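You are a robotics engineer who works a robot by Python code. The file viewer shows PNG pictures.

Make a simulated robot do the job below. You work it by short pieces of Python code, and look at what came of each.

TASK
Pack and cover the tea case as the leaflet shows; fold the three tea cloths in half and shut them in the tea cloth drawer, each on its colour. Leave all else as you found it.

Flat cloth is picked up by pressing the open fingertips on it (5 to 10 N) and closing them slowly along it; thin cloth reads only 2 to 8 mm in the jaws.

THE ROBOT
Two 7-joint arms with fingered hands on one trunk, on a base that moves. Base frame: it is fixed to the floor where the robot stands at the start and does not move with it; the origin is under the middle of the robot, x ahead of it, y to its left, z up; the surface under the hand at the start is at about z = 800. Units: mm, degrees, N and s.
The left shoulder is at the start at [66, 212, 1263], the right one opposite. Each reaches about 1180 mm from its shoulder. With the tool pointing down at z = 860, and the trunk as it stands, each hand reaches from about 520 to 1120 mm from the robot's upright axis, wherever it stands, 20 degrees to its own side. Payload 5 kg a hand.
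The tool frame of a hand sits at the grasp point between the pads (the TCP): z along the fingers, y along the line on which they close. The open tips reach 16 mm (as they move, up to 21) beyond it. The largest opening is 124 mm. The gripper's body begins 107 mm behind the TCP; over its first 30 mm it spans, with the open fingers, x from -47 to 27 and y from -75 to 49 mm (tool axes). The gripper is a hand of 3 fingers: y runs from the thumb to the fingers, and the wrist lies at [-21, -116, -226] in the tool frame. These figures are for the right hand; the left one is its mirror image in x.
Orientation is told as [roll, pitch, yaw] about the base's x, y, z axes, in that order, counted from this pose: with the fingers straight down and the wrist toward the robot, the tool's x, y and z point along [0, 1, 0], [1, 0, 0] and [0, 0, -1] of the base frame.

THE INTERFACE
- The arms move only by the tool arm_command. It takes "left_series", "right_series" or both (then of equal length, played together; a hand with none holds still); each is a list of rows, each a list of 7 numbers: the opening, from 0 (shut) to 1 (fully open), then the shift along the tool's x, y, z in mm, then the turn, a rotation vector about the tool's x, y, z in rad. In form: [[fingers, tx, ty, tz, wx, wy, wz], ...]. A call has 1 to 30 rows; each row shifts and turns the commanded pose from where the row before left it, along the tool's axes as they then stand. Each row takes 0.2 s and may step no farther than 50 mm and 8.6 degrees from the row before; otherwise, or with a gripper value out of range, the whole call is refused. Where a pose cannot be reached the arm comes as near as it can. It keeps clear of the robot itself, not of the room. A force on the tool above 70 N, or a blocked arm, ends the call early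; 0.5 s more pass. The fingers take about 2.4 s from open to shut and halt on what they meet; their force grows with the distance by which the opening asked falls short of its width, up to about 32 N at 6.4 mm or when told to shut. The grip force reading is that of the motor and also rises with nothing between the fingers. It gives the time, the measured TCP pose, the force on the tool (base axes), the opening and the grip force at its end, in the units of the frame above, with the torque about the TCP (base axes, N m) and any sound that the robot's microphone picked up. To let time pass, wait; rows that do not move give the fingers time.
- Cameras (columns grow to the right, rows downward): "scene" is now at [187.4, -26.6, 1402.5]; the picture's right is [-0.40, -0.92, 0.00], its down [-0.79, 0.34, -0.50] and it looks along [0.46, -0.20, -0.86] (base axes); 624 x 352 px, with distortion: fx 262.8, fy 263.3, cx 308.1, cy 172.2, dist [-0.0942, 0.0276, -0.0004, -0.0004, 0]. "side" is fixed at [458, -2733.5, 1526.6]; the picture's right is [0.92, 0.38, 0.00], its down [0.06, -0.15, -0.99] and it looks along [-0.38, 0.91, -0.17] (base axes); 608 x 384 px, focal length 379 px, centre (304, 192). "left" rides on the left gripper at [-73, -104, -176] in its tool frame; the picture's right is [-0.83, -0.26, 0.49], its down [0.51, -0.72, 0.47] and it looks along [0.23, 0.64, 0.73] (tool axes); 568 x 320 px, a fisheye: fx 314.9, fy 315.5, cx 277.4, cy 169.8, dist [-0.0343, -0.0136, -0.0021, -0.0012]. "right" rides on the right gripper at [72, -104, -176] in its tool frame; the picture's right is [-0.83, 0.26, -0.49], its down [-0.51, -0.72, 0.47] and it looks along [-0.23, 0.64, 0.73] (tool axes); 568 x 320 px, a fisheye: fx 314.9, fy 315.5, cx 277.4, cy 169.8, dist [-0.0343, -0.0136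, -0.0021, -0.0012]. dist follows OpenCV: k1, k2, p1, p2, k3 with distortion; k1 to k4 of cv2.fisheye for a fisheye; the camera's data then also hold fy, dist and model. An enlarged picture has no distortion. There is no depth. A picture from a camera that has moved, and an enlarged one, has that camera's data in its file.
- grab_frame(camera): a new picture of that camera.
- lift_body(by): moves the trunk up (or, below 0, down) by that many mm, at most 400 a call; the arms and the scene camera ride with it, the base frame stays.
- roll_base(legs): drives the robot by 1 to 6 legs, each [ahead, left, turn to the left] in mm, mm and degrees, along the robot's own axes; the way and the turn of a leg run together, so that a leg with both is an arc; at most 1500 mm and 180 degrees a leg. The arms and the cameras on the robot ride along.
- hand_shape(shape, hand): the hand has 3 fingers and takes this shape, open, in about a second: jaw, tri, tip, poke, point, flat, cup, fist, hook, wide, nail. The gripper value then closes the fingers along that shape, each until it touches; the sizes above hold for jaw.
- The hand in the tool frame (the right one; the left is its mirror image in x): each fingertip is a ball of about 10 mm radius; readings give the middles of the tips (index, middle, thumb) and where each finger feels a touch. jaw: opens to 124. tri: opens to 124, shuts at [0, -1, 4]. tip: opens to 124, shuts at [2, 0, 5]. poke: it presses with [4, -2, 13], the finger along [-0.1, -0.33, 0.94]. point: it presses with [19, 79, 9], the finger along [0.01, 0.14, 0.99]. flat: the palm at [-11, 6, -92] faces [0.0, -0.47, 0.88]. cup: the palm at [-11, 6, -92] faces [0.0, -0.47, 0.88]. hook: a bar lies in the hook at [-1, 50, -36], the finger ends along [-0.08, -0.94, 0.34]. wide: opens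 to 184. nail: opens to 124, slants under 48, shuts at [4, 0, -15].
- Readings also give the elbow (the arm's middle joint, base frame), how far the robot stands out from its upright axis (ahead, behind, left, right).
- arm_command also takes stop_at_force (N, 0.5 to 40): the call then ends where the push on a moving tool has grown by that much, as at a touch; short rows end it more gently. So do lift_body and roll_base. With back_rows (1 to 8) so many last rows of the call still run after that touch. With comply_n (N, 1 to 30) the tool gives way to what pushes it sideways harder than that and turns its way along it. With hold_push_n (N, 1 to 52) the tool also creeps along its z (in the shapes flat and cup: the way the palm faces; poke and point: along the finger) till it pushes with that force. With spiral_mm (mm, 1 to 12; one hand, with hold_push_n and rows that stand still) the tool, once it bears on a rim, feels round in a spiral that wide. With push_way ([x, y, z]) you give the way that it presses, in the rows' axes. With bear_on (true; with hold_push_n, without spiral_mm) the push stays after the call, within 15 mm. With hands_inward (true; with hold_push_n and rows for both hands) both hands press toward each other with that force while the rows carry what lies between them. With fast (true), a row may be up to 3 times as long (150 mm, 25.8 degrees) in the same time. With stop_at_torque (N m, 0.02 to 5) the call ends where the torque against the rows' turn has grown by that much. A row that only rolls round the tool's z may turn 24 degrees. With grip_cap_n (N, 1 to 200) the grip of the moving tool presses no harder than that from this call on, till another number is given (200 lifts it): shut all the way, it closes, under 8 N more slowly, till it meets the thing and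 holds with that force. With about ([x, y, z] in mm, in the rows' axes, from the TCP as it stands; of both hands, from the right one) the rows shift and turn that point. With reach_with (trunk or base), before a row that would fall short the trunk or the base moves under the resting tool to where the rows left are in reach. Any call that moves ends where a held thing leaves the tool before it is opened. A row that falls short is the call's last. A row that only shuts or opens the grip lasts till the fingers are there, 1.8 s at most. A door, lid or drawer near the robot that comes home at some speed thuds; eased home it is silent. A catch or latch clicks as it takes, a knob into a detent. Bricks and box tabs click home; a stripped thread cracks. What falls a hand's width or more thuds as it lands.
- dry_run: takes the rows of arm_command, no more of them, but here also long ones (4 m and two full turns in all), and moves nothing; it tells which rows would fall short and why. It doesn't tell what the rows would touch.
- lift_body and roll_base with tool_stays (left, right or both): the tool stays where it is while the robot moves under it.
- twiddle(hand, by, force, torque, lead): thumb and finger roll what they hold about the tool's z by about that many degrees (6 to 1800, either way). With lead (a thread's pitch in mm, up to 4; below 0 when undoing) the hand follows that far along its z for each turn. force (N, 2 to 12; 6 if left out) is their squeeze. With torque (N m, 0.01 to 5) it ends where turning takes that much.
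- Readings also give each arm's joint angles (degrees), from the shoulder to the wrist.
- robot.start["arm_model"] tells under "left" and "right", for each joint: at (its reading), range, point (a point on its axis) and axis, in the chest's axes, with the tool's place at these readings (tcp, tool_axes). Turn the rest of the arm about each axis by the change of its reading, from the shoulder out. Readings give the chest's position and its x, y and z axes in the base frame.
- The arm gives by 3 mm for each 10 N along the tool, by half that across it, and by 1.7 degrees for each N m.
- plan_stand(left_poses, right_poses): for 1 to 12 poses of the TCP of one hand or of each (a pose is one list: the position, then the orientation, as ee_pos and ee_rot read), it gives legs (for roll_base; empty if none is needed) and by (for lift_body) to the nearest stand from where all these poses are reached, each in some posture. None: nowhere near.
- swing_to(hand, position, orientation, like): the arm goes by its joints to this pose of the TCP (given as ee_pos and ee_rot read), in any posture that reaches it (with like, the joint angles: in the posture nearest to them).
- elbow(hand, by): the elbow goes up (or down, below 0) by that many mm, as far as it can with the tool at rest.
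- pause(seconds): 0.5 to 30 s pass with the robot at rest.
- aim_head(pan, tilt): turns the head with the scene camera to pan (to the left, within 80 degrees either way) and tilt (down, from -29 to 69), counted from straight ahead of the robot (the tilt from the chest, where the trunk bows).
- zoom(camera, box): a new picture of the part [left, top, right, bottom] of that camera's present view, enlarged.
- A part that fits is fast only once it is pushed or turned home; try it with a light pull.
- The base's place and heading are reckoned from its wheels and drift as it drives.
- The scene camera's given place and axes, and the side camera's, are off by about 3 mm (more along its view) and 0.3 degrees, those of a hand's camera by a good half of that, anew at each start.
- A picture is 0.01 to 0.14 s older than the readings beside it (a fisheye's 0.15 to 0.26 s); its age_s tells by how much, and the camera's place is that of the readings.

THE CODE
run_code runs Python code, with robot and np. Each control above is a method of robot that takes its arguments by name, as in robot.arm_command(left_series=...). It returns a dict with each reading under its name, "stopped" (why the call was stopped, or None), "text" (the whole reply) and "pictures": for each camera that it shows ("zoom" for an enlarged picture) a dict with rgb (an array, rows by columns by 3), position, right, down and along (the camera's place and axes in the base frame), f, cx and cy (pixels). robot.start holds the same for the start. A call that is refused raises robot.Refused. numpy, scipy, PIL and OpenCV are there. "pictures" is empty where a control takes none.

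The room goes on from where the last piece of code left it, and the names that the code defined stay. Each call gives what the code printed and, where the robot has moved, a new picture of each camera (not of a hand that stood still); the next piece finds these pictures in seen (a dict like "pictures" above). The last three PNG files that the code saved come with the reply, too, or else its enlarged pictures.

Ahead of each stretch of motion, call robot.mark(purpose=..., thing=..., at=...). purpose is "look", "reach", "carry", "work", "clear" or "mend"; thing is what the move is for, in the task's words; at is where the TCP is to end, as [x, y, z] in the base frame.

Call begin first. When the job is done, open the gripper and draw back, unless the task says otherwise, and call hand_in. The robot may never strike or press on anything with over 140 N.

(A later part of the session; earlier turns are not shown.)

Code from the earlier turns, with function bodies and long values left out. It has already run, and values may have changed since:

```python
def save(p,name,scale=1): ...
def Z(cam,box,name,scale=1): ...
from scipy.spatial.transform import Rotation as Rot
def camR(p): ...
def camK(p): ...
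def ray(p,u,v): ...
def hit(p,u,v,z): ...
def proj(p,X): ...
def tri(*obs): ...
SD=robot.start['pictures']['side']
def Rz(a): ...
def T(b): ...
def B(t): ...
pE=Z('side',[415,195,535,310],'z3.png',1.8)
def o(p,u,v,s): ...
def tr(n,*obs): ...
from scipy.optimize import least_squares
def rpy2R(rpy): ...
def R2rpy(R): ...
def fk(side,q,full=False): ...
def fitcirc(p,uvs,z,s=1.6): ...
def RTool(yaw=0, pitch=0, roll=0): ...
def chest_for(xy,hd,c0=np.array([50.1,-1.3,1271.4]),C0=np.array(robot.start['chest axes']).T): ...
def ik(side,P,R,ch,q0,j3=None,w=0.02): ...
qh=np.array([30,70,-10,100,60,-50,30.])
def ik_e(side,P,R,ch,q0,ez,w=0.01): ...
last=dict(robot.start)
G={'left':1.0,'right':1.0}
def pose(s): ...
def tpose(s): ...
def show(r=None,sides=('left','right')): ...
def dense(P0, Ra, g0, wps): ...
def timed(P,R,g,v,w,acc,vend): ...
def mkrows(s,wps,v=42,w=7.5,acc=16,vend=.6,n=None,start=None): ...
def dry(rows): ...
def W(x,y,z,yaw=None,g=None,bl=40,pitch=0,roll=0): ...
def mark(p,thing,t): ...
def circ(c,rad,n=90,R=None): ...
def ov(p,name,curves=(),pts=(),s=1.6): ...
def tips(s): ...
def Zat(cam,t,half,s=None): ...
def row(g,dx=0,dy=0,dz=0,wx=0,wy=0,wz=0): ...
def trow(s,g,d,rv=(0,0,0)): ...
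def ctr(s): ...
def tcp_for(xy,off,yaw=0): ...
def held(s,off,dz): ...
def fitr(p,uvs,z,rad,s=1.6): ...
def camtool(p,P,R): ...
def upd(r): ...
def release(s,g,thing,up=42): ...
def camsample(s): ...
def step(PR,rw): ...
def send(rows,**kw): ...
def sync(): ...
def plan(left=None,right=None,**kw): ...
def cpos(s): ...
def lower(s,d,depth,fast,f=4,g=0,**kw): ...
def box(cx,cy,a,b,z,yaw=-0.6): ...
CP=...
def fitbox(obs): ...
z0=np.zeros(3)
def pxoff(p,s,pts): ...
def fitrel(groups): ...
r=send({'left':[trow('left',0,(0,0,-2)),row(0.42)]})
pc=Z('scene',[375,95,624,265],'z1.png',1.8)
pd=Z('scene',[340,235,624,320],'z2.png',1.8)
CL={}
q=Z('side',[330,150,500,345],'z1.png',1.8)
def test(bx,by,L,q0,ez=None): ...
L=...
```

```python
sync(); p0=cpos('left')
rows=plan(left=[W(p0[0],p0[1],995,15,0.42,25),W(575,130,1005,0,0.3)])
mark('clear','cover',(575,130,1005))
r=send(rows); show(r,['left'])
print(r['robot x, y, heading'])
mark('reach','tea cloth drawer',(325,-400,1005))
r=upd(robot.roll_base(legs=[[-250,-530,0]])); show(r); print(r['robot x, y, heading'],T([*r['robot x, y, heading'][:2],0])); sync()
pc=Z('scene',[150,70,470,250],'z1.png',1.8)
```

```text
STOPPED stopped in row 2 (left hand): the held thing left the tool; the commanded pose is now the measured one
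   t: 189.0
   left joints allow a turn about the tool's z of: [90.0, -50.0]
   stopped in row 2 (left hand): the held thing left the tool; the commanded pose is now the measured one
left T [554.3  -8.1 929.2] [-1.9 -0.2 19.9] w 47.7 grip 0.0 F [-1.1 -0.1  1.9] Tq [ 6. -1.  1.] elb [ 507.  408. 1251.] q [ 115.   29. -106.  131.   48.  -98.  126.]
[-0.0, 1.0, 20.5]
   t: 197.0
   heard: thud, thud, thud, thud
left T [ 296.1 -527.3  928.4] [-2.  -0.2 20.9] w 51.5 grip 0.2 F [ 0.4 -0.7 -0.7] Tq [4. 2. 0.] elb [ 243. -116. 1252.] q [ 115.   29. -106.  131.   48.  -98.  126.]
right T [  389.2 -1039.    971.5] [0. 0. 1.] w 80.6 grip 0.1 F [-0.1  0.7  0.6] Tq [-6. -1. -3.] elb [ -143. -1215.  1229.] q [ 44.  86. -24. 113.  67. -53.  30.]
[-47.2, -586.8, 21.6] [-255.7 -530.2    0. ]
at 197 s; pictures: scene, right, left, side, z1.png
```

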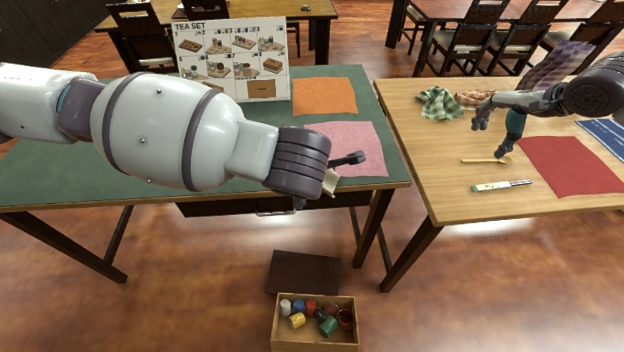

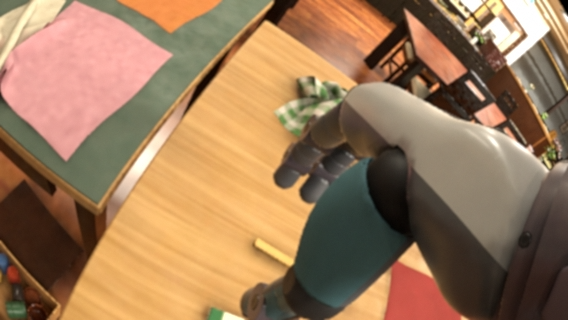

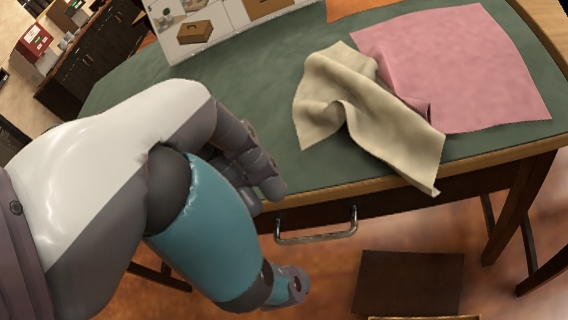

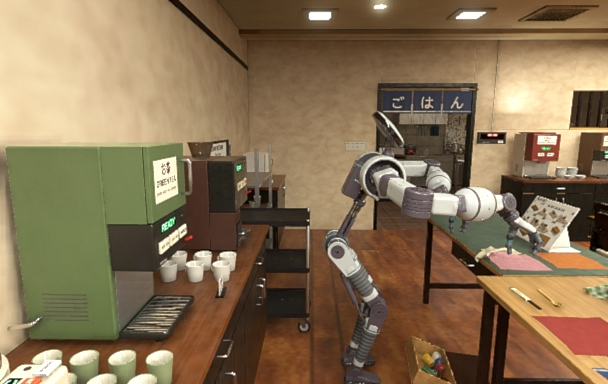

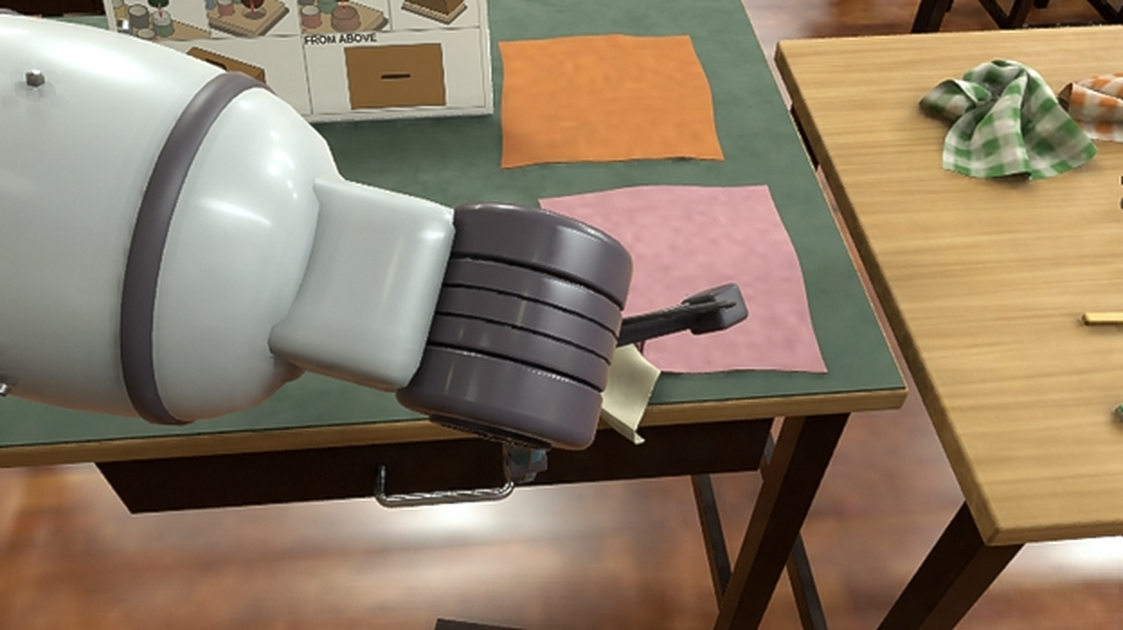

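```python
class Halt(Exception): pass
def go(rows,**kw):
    r=send(rows,**kw)
    if r['stopped'] or 'short' in r['text']:
        show(r); raise Halt(r['stopped'] or 'fell short')
    return r
pf=Z('scene',[240,240,390,352],'z1.png',1.8)
pf2=Z('side',[390,320,490,384],'z2.png',1.8)
pf3=Z('left',[330,220,500,320],'z3.png',1.6)
```

```text
at 197 s; pictures: z1.png, z2.png, z3.png
```

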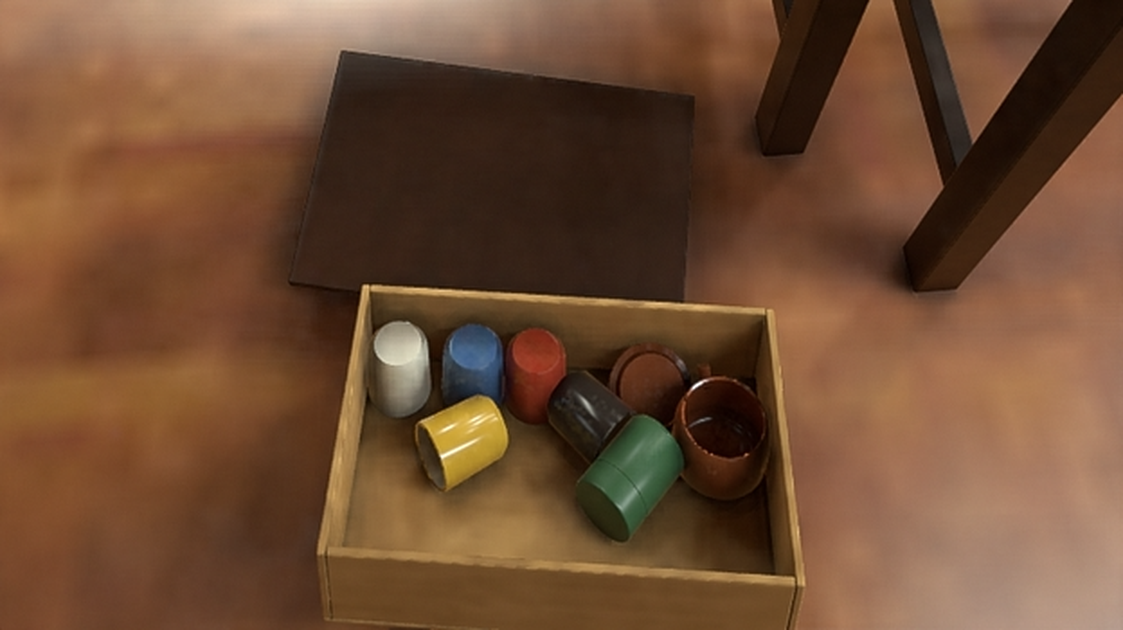

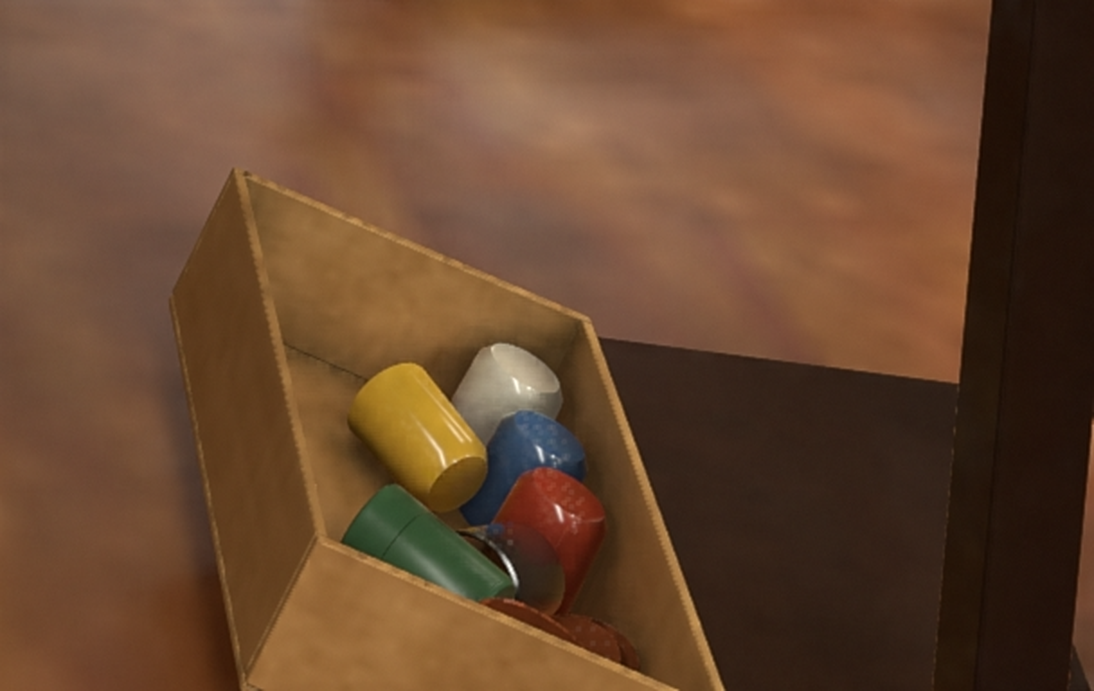

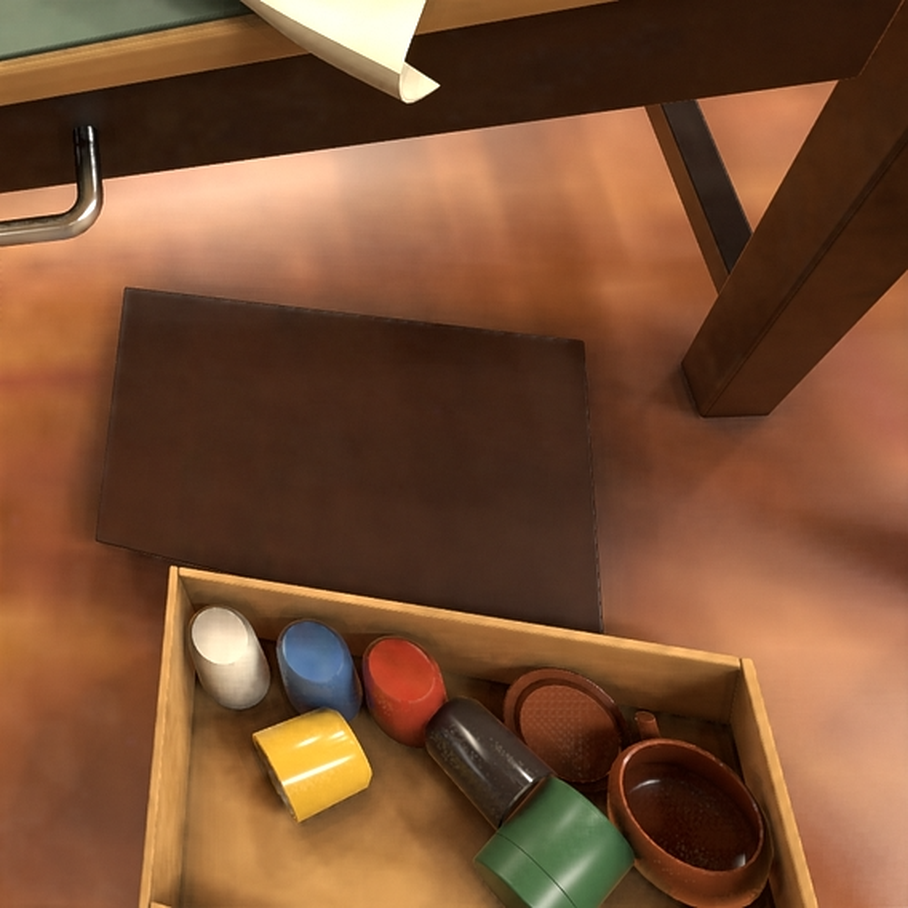

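```python
print('tray',[T(hit(*o(pf,u,v,1.8),38)) for u,v in [(341,50),(695,96),(289,282)]],[T(hit(*o(pf3,u,v,1.6),38)) for u,v in [(125,287),(585,340),(96,541)]])
for n,ob in dict(farL=[o(pf,363,285,1.8),o(pf2,588,319,1.8),o(pf3,171,566,1.6)],farR=[o(pf,774,309,1.8),o(pf3,752,659,1.6)],nearL=[o(pf,317,553,1.8),o(pf2,235,168,1.8)],nearR=[o(pf,805,587,1.8),o(pf2,318,538,1.8)],nearLlow=[o(pf,324,619,1.8),o(pf2,170,297,1.8)],trayBL=[o(pf,341,50,1.8),o(pf3,125,287,1.6)]).items(): tr(n,*ob)
print('table leg',T(hit(*o(pf,763,155,1.8),0)),'next table leg',T(hit(*o(pf,915,291,1.8),0)))
print(last['stands out'],last['trunk travel left (down, up)'])
def pl(t,yaw=0,pitch=0,roll=0): return [float(v) for v in B(t)]+[float(v) for v in R2rpy(RTool(yaw,pitch,roll))]
for name,(l,rr) in dict(cover=(pl((120,-390,90),-90),pl((100,-745,90),90)),cover0=(pl((120,-390,90),0),pl((100,-745,90),0)),tray=(pl((350,-320,25),-90),pl((310,-730,25),90)),tray0=(pl((470,-420,25),0),pl((450,-640,25),0))).items():
    rs=robot.plan_stand(left_poses=[l],right_poses=[rr]); print(name,rs['text'])
```

```text
tray [array([ 556.8, -391.8,   38. ]), array([ 478.1, -753.6,   38. ]), array([ 331.7, -344. ,   38. ])] [array([ 559.5, -387.3,   38. ]), array([ 483. , -751.1,   38. ]), array([ 333.1, -340.3,   38. ])]
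farL T [ 306.1 -416.7   96. ] [2.3, 4.7, 3.2]
farR T [ 262.1 -784.7   79.2] [1.7, 1.7]
nearL T [  94.7 -389.1  176.3] [2.9, 2.9]
nearR T [  44.9 -752.3  178.1] [1.8, 1.8]
nearLlow T [  60.7 -384.8   87.1] [3.5, 3.5]
trayBL T [ 555.1 -390.9   46.2] [2.4, 2.4]
table leg [ 426.1 -819.1    0. ] next table leg [ 285.6 -940.     0. ]
[733.0, 260.0, 493.0, 768.0] [-455.0, 109.0]
cover legs: []
by: -300.0
cover0 legs: []
by: -300.0
tray legs: []
by: -400.0
tray0 legs: []
by: -400.0
at 197 s; pictures: scene, side
```

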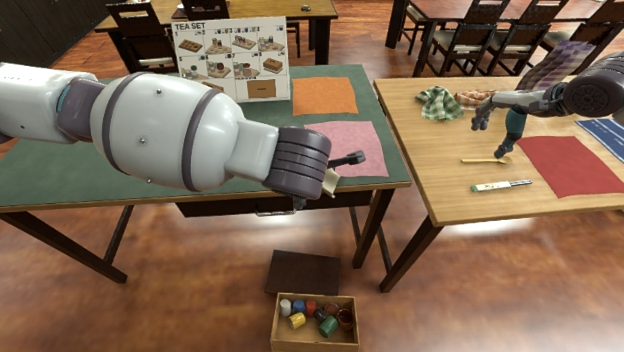

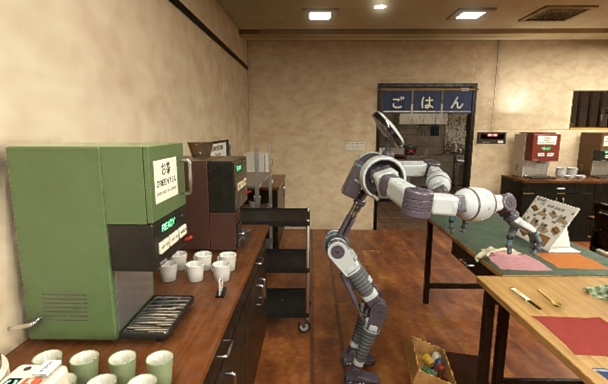

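```python
S3=seen['scene']
print('table FR',T(hit(*o(pc,905,388,1.8),800)),'front',T(hit(*o(pc,0,446,1.8),800)),'next table',T(hit(*o(pc,990,526,1.8),800)),T(hit(*o(pc,778,41,1.8),800)))
print('orange',[T(hit(*o(pc,u,v,1.8),802)) for u,v in [(501,168),(724,159),(690,35),(499,42)]])
print('handle',[T(hit(*o(pc,u,v,1.8),713)) for u,v in [(381,467),(385,500),(510,491)]])
q=Z('side',[200,190,470,384],'z1.png',1.8)
ov(q,'z1.png',[[B((x,y,z)) for y in range(-1200,0,40)] for x,z in ((-900,0),(-900,860),(-600,0))],s=1.8)
```

```text
table FR [ 398.9 -881.5  800. ] front [ 399.8 -104.4  800. ] next table [ 259.6 -901.9  800. ] [ 971.1 -908.9  800. ]
orange [array([ 734.5, -538.7,  802. ]), array([ 730.5, -787.7,  802. ]), array([ 991.4, -796.6,  802. ]), array([ 994.3, -547.1,  802. ])]
handle [array([ 410.9, -408.2,  713. ]), array([ 374.7, -413.4,  713. ]), array([ 375. , -527.8,  713. ])]
at 197 s; pictures: z1.png
```

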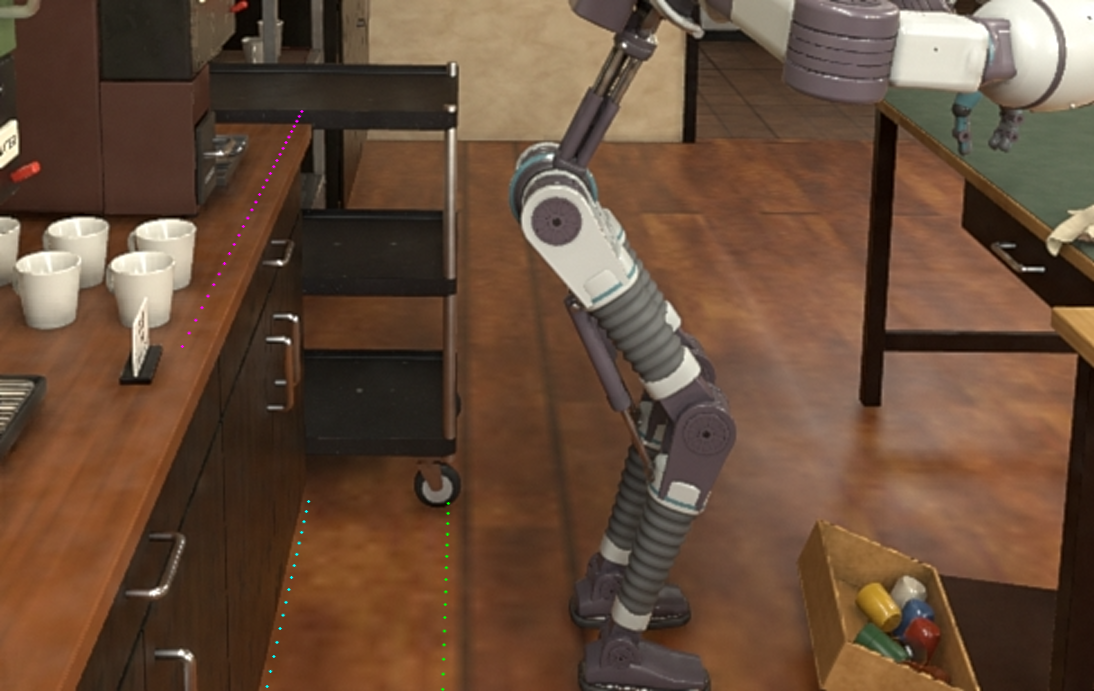

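```python
def roll(legs,**kw):
    r=upd(robot.roll_base(legs=legs,**kw)); sync()
    print('base T',T([*r['robot x, y, heading'][:2],0])[:2],'heading',round(r['robot x, y, heading'][2]-21.15,2),r['stands out'])
    if r['stopped'] or 'heard' in r['text']: show(r); raise Halt(r['stopped'] or 'sound')
    return r
def lift(by,**kw):
    r=upd(robot.lift_body(by=by,**kw)); sync()
    C=np.array(r['chest axes']); print('chest T',T(r['chest position']),'bow',round(np.degrees(np.arcsin(-C[0][2])),1),r['trunk travel left (down, up)'],r['stands out'])
    if r['stopped'] or 'heard' in r['text'] or 'short' in r['text']: show(r); raise Halt(r['stopped'] or 'sound/short')
    return r
mark('mend','fallen tea case',(200,-400,130))
r=roll([[-85,-35,0]])
G['left']=0.42
rows=plan(left=[W(170,-470,880,-30,0.42,60),W(150,-395,660,-97,0.42)],right=[W(130,-830,940,35,0.5,80),W(100,-765,660,82,0.42)])
dry(rows)
```

```text
base T [-341.5 -562.5] heading 0.45 [734.0, 260.0, 493.0, 767.0]
{'left': 19, 'right': 19} every row is in reach
left fingertips at the last pose, as now bent (base frame): [[284.0, -352.0, 655.0], [306.0, -345.0, 655.0], [274.0, -279.0, 656.0]]
right fingertips at the last pose, as now bent (base frame): [[350.0, -630.0, 655.0], [374.0, -625.0, 655.0], [382.0, -728.0, 657.0]]
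at 199 s; pictures: scene, right, left, side
```

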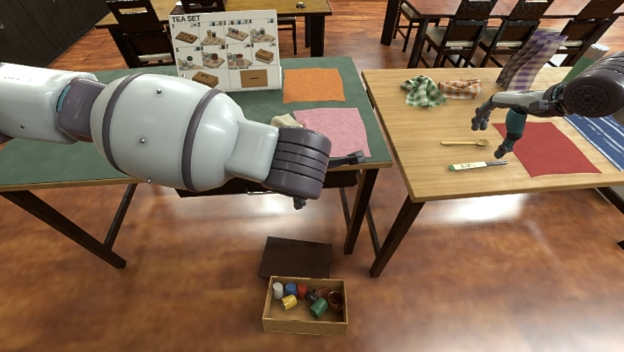

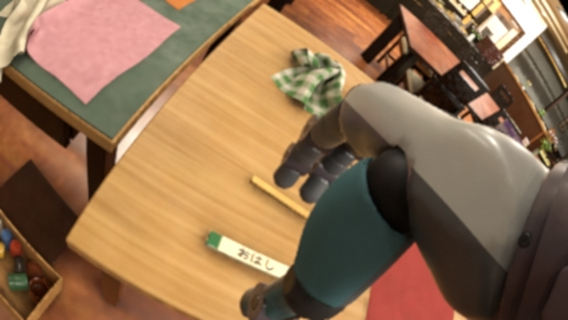

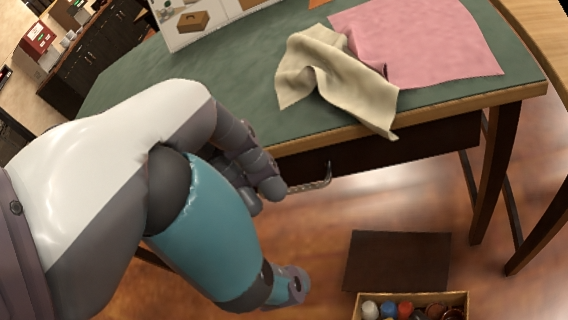

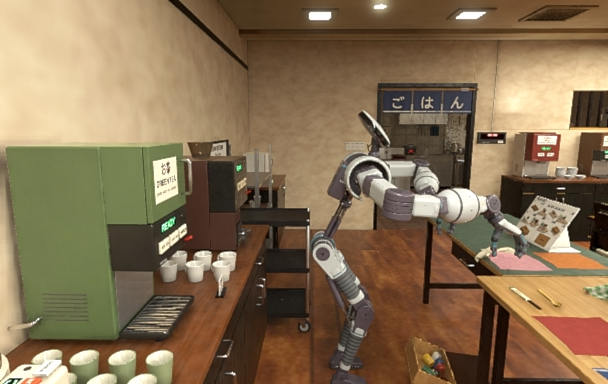

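```python
r=go(rows); show(r)
r=lift(-200); show(r)
```

```text
t: 203.4
   left joints allow a turn about the tool's z of: [180.0, -10.0]
   right joints allow a turn about the tool's z of: [160.0, -200.0]
left T [ 149.4 -395.4  660.8] [ -0.2   0.  -96.9] w 51.8 grip 0.0 F [ 0.9 -0.5  0.5] Tq [ 0.  1. -2.] elb [  26.   12. 1174.] q [ 104.   52. -126.  108.  110.  -25.  -68.]
right T [ 100.4 -764.   660.5] [ 0.  -0.1 81.9] w 52.7 grip 0.1 F [-0.   0.8 -0.3] Tq [-0. -1.  3.] elb [ -192. -1184.  1020.] q [ 38.  62. -50. 117.  75. -46. -47.]
chest T [-253.9 -562.5 1078.2] bow 37.1 [-255.0, 309.0] [598.0, 300.0, 688.0, 712.0]
   t: 206.5
left T [ 149.1 -396.8  460.7] [  0.   -0.1 -97.1] w 51.8 grip 0.2 F [-0.7 -0.1 -0.7] Tq [-1. -2. -3.] elb [-82.  36. 836.] q [ 70.  58. -71. 112.  84. -49. -59.]
right T [ 100.2 -763.6  459.9] [-0.1 -0.2 82.1] w 52.7 grip 0.0 F [-0.3  0.4  0.5] Tq [-2.  1. -2.] elb [ -199. -1180.   812.] q [ 38.  61. -41. 120.  71. -48. -48.]
at 206 s; pictures: scene, right, left, side
```

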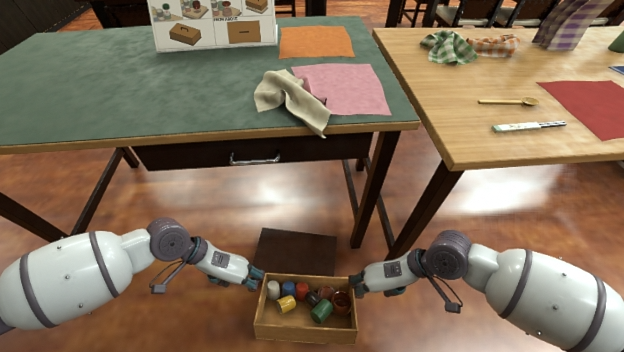

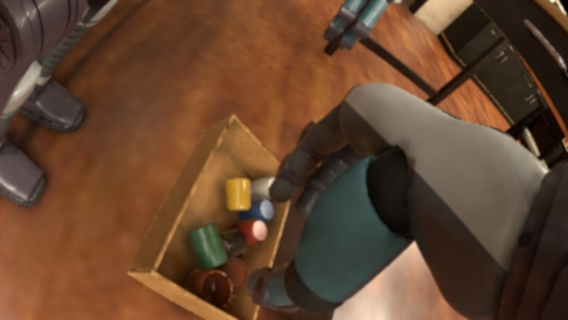

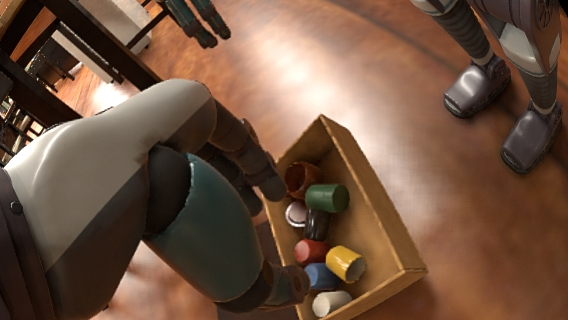

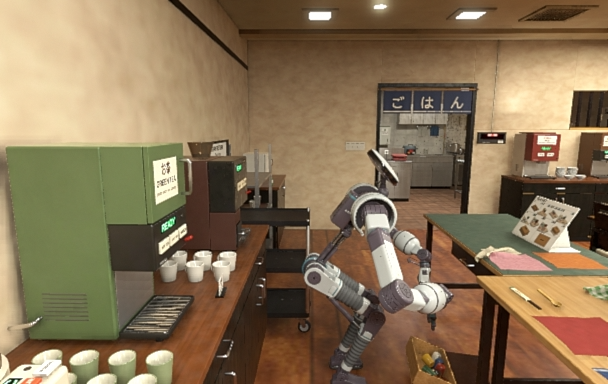

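```python
r=lift(-140); show(r)
pS=Zat('scene',(170,-585,100),85); save(pS,'z1.png',1.8)
pL=Zat('left',(150,-585,110),150); save(pL,'z2.png',1.6)
pR=Zat('right',(150,-585,110),150); save(pR,'z3.png',1.6)
```

```text
chest T [-211.7 -563.   928.2] bow 44.7 [-115.0, 449.0] [597.0, 305.0, 686.0, 723.0]
   t: 208.8
left T [ 150.1 -396.4  321. ] [ -0.1   0.2 -97.2] w 51.8 grip 0.0 F [-0.2  0.2 -0.1] Tq [-1. -1.  1.] elb [-113.   29.  635.] q [ 58.  56. -48. 118.  76. -59. -58.]
right T [ 101.  -765.4  321.4] [-0.1 -0.2 81.9] w 52.7 grip 0.1 F [ 0.7 -0.2 -0.8] Tq [-2.  2. -3.] elb [ -185. -1191.   677.] q [ 39.  63. -36. 125.  68. -47. -45.]
at 209 s; pictures: scene, right, left, side, z1.png, z2.png, z3.png
```

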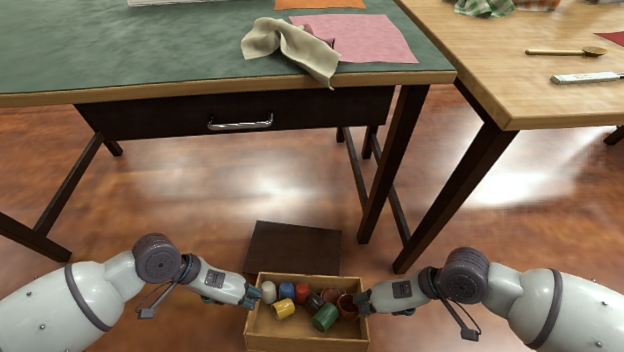

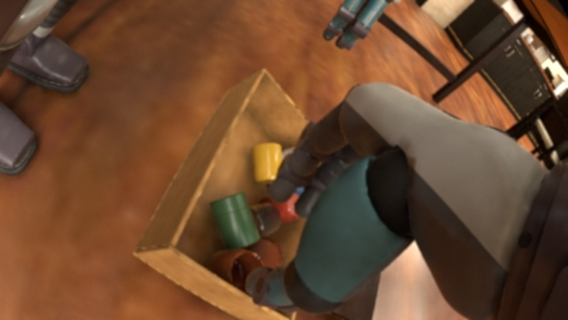

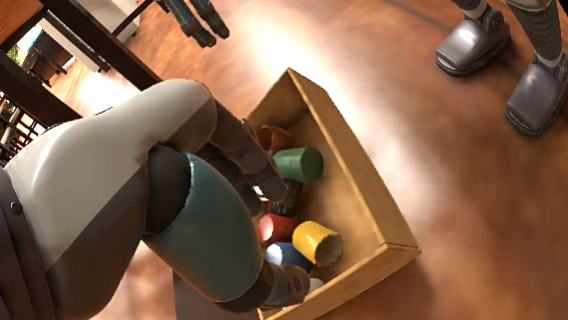

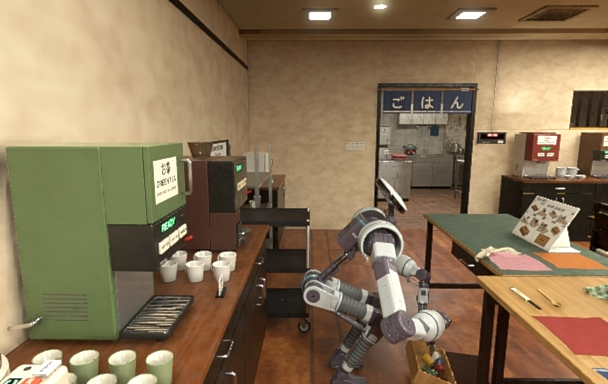

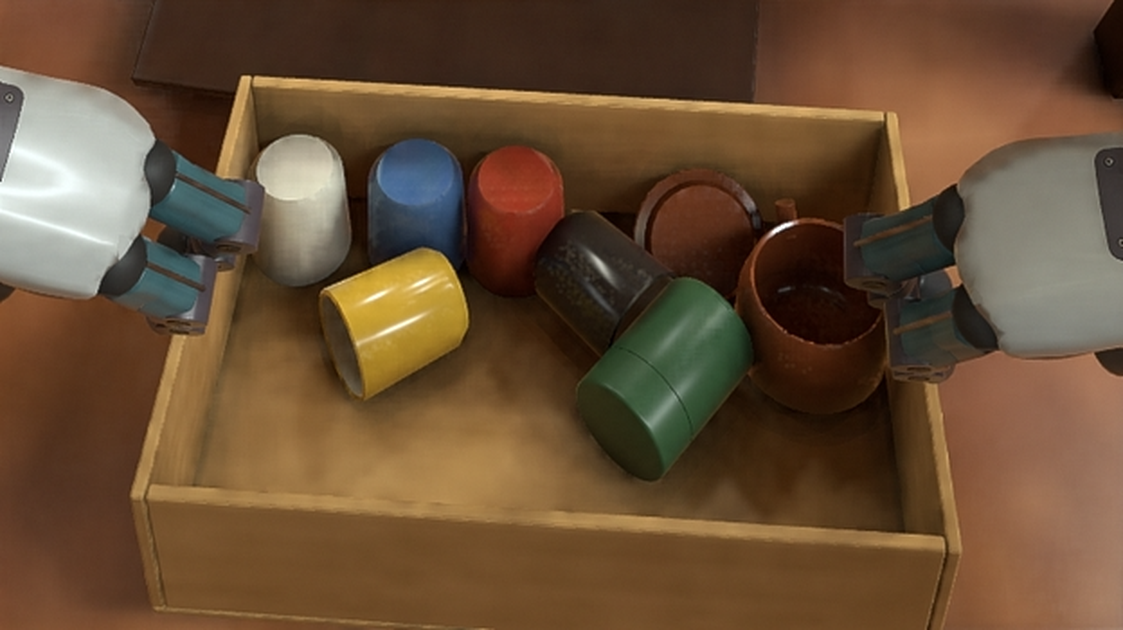

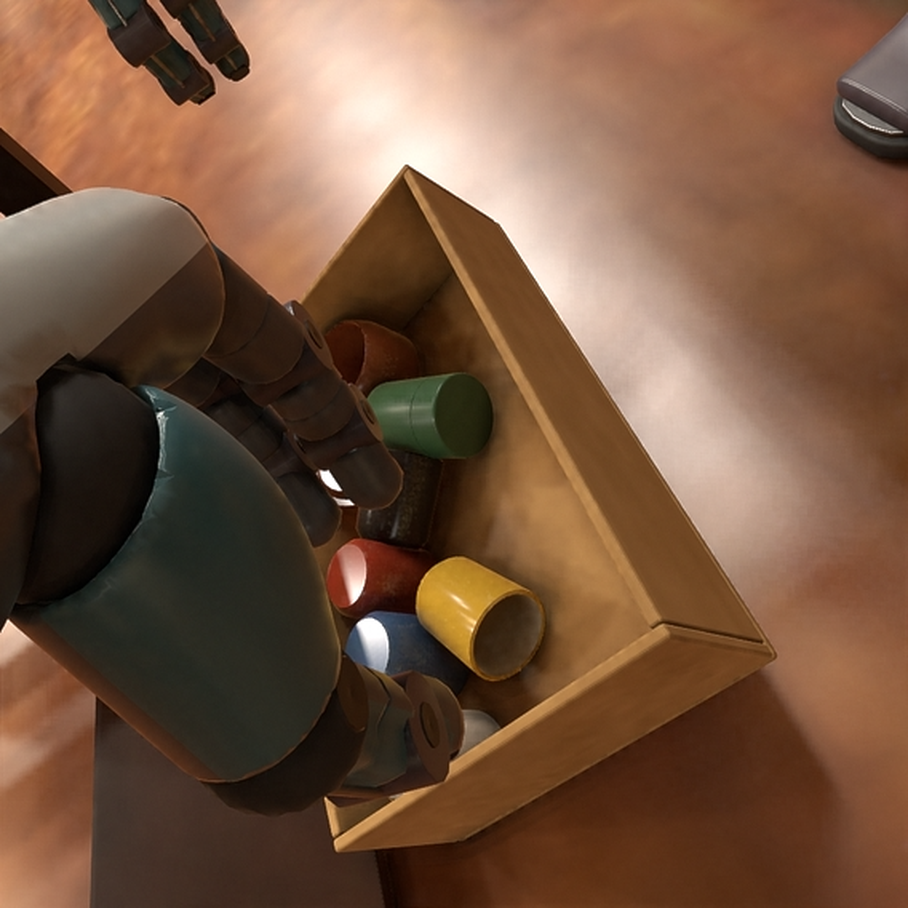

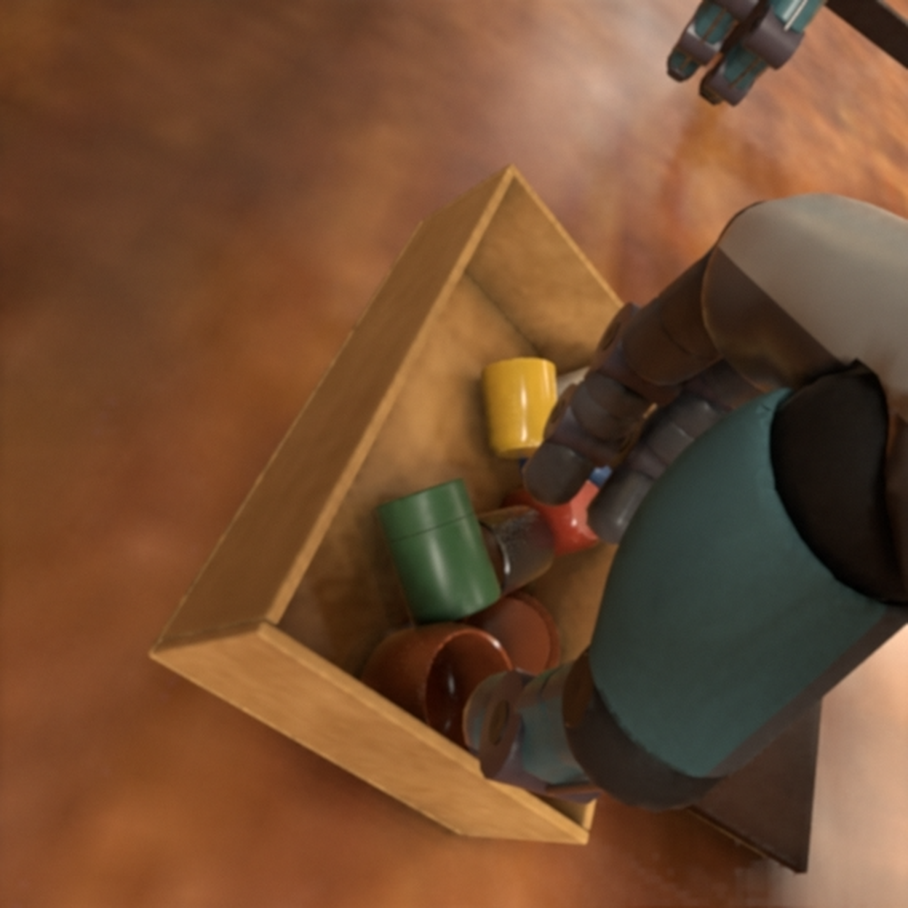

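```python
CP.update(bBL=(112.3,182.5,0),bBR=(112.3,-182.5,0))
def fitbox(obs,x0=(560,0,860,0,0,0)):
    def f(x):
        Rb=Rot.from_euler('xyz',x[3:6],degrees=True).as_matrix(); e=[]
        for n,p,u,v,s,bias in obs:
            X=Rb@np.array(CP[n])+x[:3]+bias; o_,d_=ray(*o(p,u,v,s)); o_,d_=T(o_),T(d_); w=X-o_; e+=list(w-d_*(w@d_))
        return np.array(e)
    s=least_squares(f,x0); print('centre, r,p,y',s.x.round(2).tolist(),'res',np.linalg.norm(s.fun.reshape(-1,3),axis=1)); return s.x
obs=[('tFL',pS,130,499,1.8,z0),('tFR',pS,962,555,1.8,z0),('tBL',pS,242,75,1.8,z0),('tBR',pS,897,113,1.8,z0),('bFL',pS,154,609,1.8,z0)]
obs+=[(n,pL,u,v,1.6,z0) for n,u,v in [('tFR',407,164),('tFL',667,626),('tBL',337,853),('bFL',777,656),('bFR',499,223),('bBL',462,840)]]
obs+=[(n,pR,u,v,1.6,z0) for n,u,v in [('tFL',511,164),('tFR',262,625),('bFR',150,654),('tBR',587,845),('bBR',462,836)]]
xb=fitbox(obs,(150,-585,45,0,23,-7))
Rb=Rot.from_euler('xyz',xb[3:],degrees=True).as_matrix(); ob=xb[:3]
def BX(v): return Rb@np.array(v,float)+ob
def hitbox(p,u,v,s,zb):
    o_,d_=ray(*o(p,u,v,s)); o_=Rb.T@(T(o_)-ob); d_=Rb.T@T(d_); return o_+d_*(zb-o_[2])/d_[2]
print({k:BX(CP[k]).round(0).tolist() for k in CP if k[0]!='h'})
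print('white bottom',hitbox(pS,298,166,1.8,69),'blue',hitbox(pS,415,171,1.8,69),'red',hitbox(pS,516,179,1.8,69))
print('pot rim',[hitbox(pS,u,v,1.8,67) for u,v in [(748,280),(812,219),(830,346)]])
print('inner corner',hitbox(pS,903,530,1.8,6),hitbox(pS,192,487,1.8,6))
```

```text
centre, r,p,y [140.76, -580.83, 47.48, -0.43, 20.25, -7.58] res [1.8 2.  2.5 0.8 4.2 3.1 5.7 3.1 2.5 2.3 1.9 2.5 2.7 3.5 1.1 2.3]
{'tFL': [94.0, -390.0, 179.0], 'tFR': [47.0, -752.0, 181.0], 'tBR': [256.0, -780.0, 104.0], 'tBL': [303.0, -418.0, 101.0], 'bFL': [60.0, -386.0, 85.0], 'bFR': [13.0, -748.0, 88.0], 'bBL': [269.0, -414.0, 7.0], 'bBR': [222.0, -776.0, 10.0]}
white bottom [ 82.2 147.1  69. ] blue [82.8 82.3 69. ] red [81.1 26.4 69. ]
pot rim [array([ 30.3, -98.1,  67. ]), array([  67.4, -134.4,   67. ]), array([  -2.8, -137.5,   67. ])]
inner corner [ -56.5 -173.8    6. ] [-55.8 179.    6. ]
at 209 s; pictures: none, as the robot has not moved
```

```python
xb2=fitbox(obs[5:],xb); xl=fitbox(obs[5:11],xb); xr=fitbox(obs[11:],xb)
def boxpt(x,v): return Rot.from_euler('xyz',x[3:],degrees=True).as_matrix()@np.array(v,float)+x[:3]
gl=boxpt(xl,(24,180,64)); gr=boxpt(xr,(-35,-180,64)); print(gl,boxpt(xb,(24,180,64)),gr,boxpt(xb,(-35,-180,64)))
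print('yellow rim',[hitbox(pS,u,v,1.8,zb) for u,v,zb in [(320,297,38),(365,398,38),(335,330,60)]])
gl=(gl+boxpt(xb,(24,180,64)))/2; gr=(gr+boxpt(xb,(-35,-180,64)))/2
rows=plan(left=[W(gl[0],gl[1],235,-97.6,0.3,30),W(gl[0],gl[1],gl[2]+68,-97.6,0.3)],right=[W(gr[0],gr[1],245,82.4,0.3,30),W(gr[0],gr[1],gr[2]+68,82.4,0.3)])
dry(rows); dry(plan(left=[W(*gl,-97.6,0.3)],right=[W(*gr,82.4,0.3)]))
r=go(rows); show(r)
def edges(x):
    cs=[]
    for a,b in (('tFL','tBL'),('tFR','tBR'),('tFL','tFR'),('tBL','tBR')):
        cs.append([B(boxpt(x,np.array(CP[a])*(1-t)+np.array(CP[b])*t)) for t in np.linspace(0,1,60)])
    return cs
pL=Zat('left',gl+[0,0,40],130); ov(pL,'z2.png',edges(xb),tips('left'))
pR=Zat('right',gr+[0,0,40],130); ov(pR,'z3.png',edges(xb),tips('right'))
pS=Zat('scene',(170,-585,100),85); ov(pS,'z1.png',edges(xb),tips('left')+tips('right'),s=1.8)
```

```text
centre, r,p,y [140.13, -581.5, 47.15, -0.51, 20.22, -7.33] res [3.5 4.3 1.6 0.8 2.5 0.7 3.1 3.3 3.8 1.2 2. ]
centre, r,p,y [138.14, -581.54, 46.78, 0.22, 20.33, -7.19] res [1.3 1.7 2.1 1.4 1.5 0.8]
centre, r,p,y [143.44, -580.09, 44.48, -0.71, 20.1, -7.76] res [1.  1.1 1.2 2.  0.7]
[ 205.2 -408.8   99.1] [ 208.4 -407.8   97.9] [ 109.2 -756.3  118.7] [ 106.9 -757.4  120.9]
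yellow rim [array([ 26.8, 127.1,  38. ]), array([-25.2,  95.2,  38. ]), array([ -4.3, 112.7,  60. ])]
{'left': 7, 'right': 7} every row is in reach
left fingertips at the last pose, as now bent (base frame): [[341.0, -343.0, 160.0], [363.0, -336.0, 161.0], [331.0, -270.0, 161.0]]
right fingertips at the last pose, as now bent (base frame): [[356.0, -634.0, 181.0], [381.0, -629.0, 181.0], [382.0, -704.0, 184.0]]
{'left': 9, 'right': 9} every row is in reach
left fingertips at the last pose, as now bent (base frame): [[341.0, -343.0, 93.0], [363.0, -337.0, 93.0], [331.0, -270.0, 93.0]]
right fingertips at the last pose, as now bent (base frame): [[356.0, -634.0, 113.0], [381.0, -629.0, 113.0], [382.0, -704.0, 115.0]]
   t: 210.6
   left joints allow a turn about the tool's z of: [180.0, -100.0]
   right joints allow a turn about the tool's z of: [80.0, -210.0]
left T [ 205.3 -408.2  165.5] [  0.2  -0.1 -97.7] w 36.3 grip 0.0 F [ 0.5 -0.6  0.1] Tq [-1. -1. -1.] elb [-86. -50. 558.] q [ 59.  42. -52.  93.  77. -56. -75.]
right T [ 107.7 -756.8  187.8] [ 0.   0.3 82.4] w 37.0 grip 0.0 F [ 0.5 -0.2  0.1] Tq [-0.  2.  2.] elb [ -187. -1138.   601.] q [ 40.  52. -42. 108.  68. -43. -58.]
at 211 s; pictures: scene, right, left, side, z2.png, z3.png, z1.png
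```

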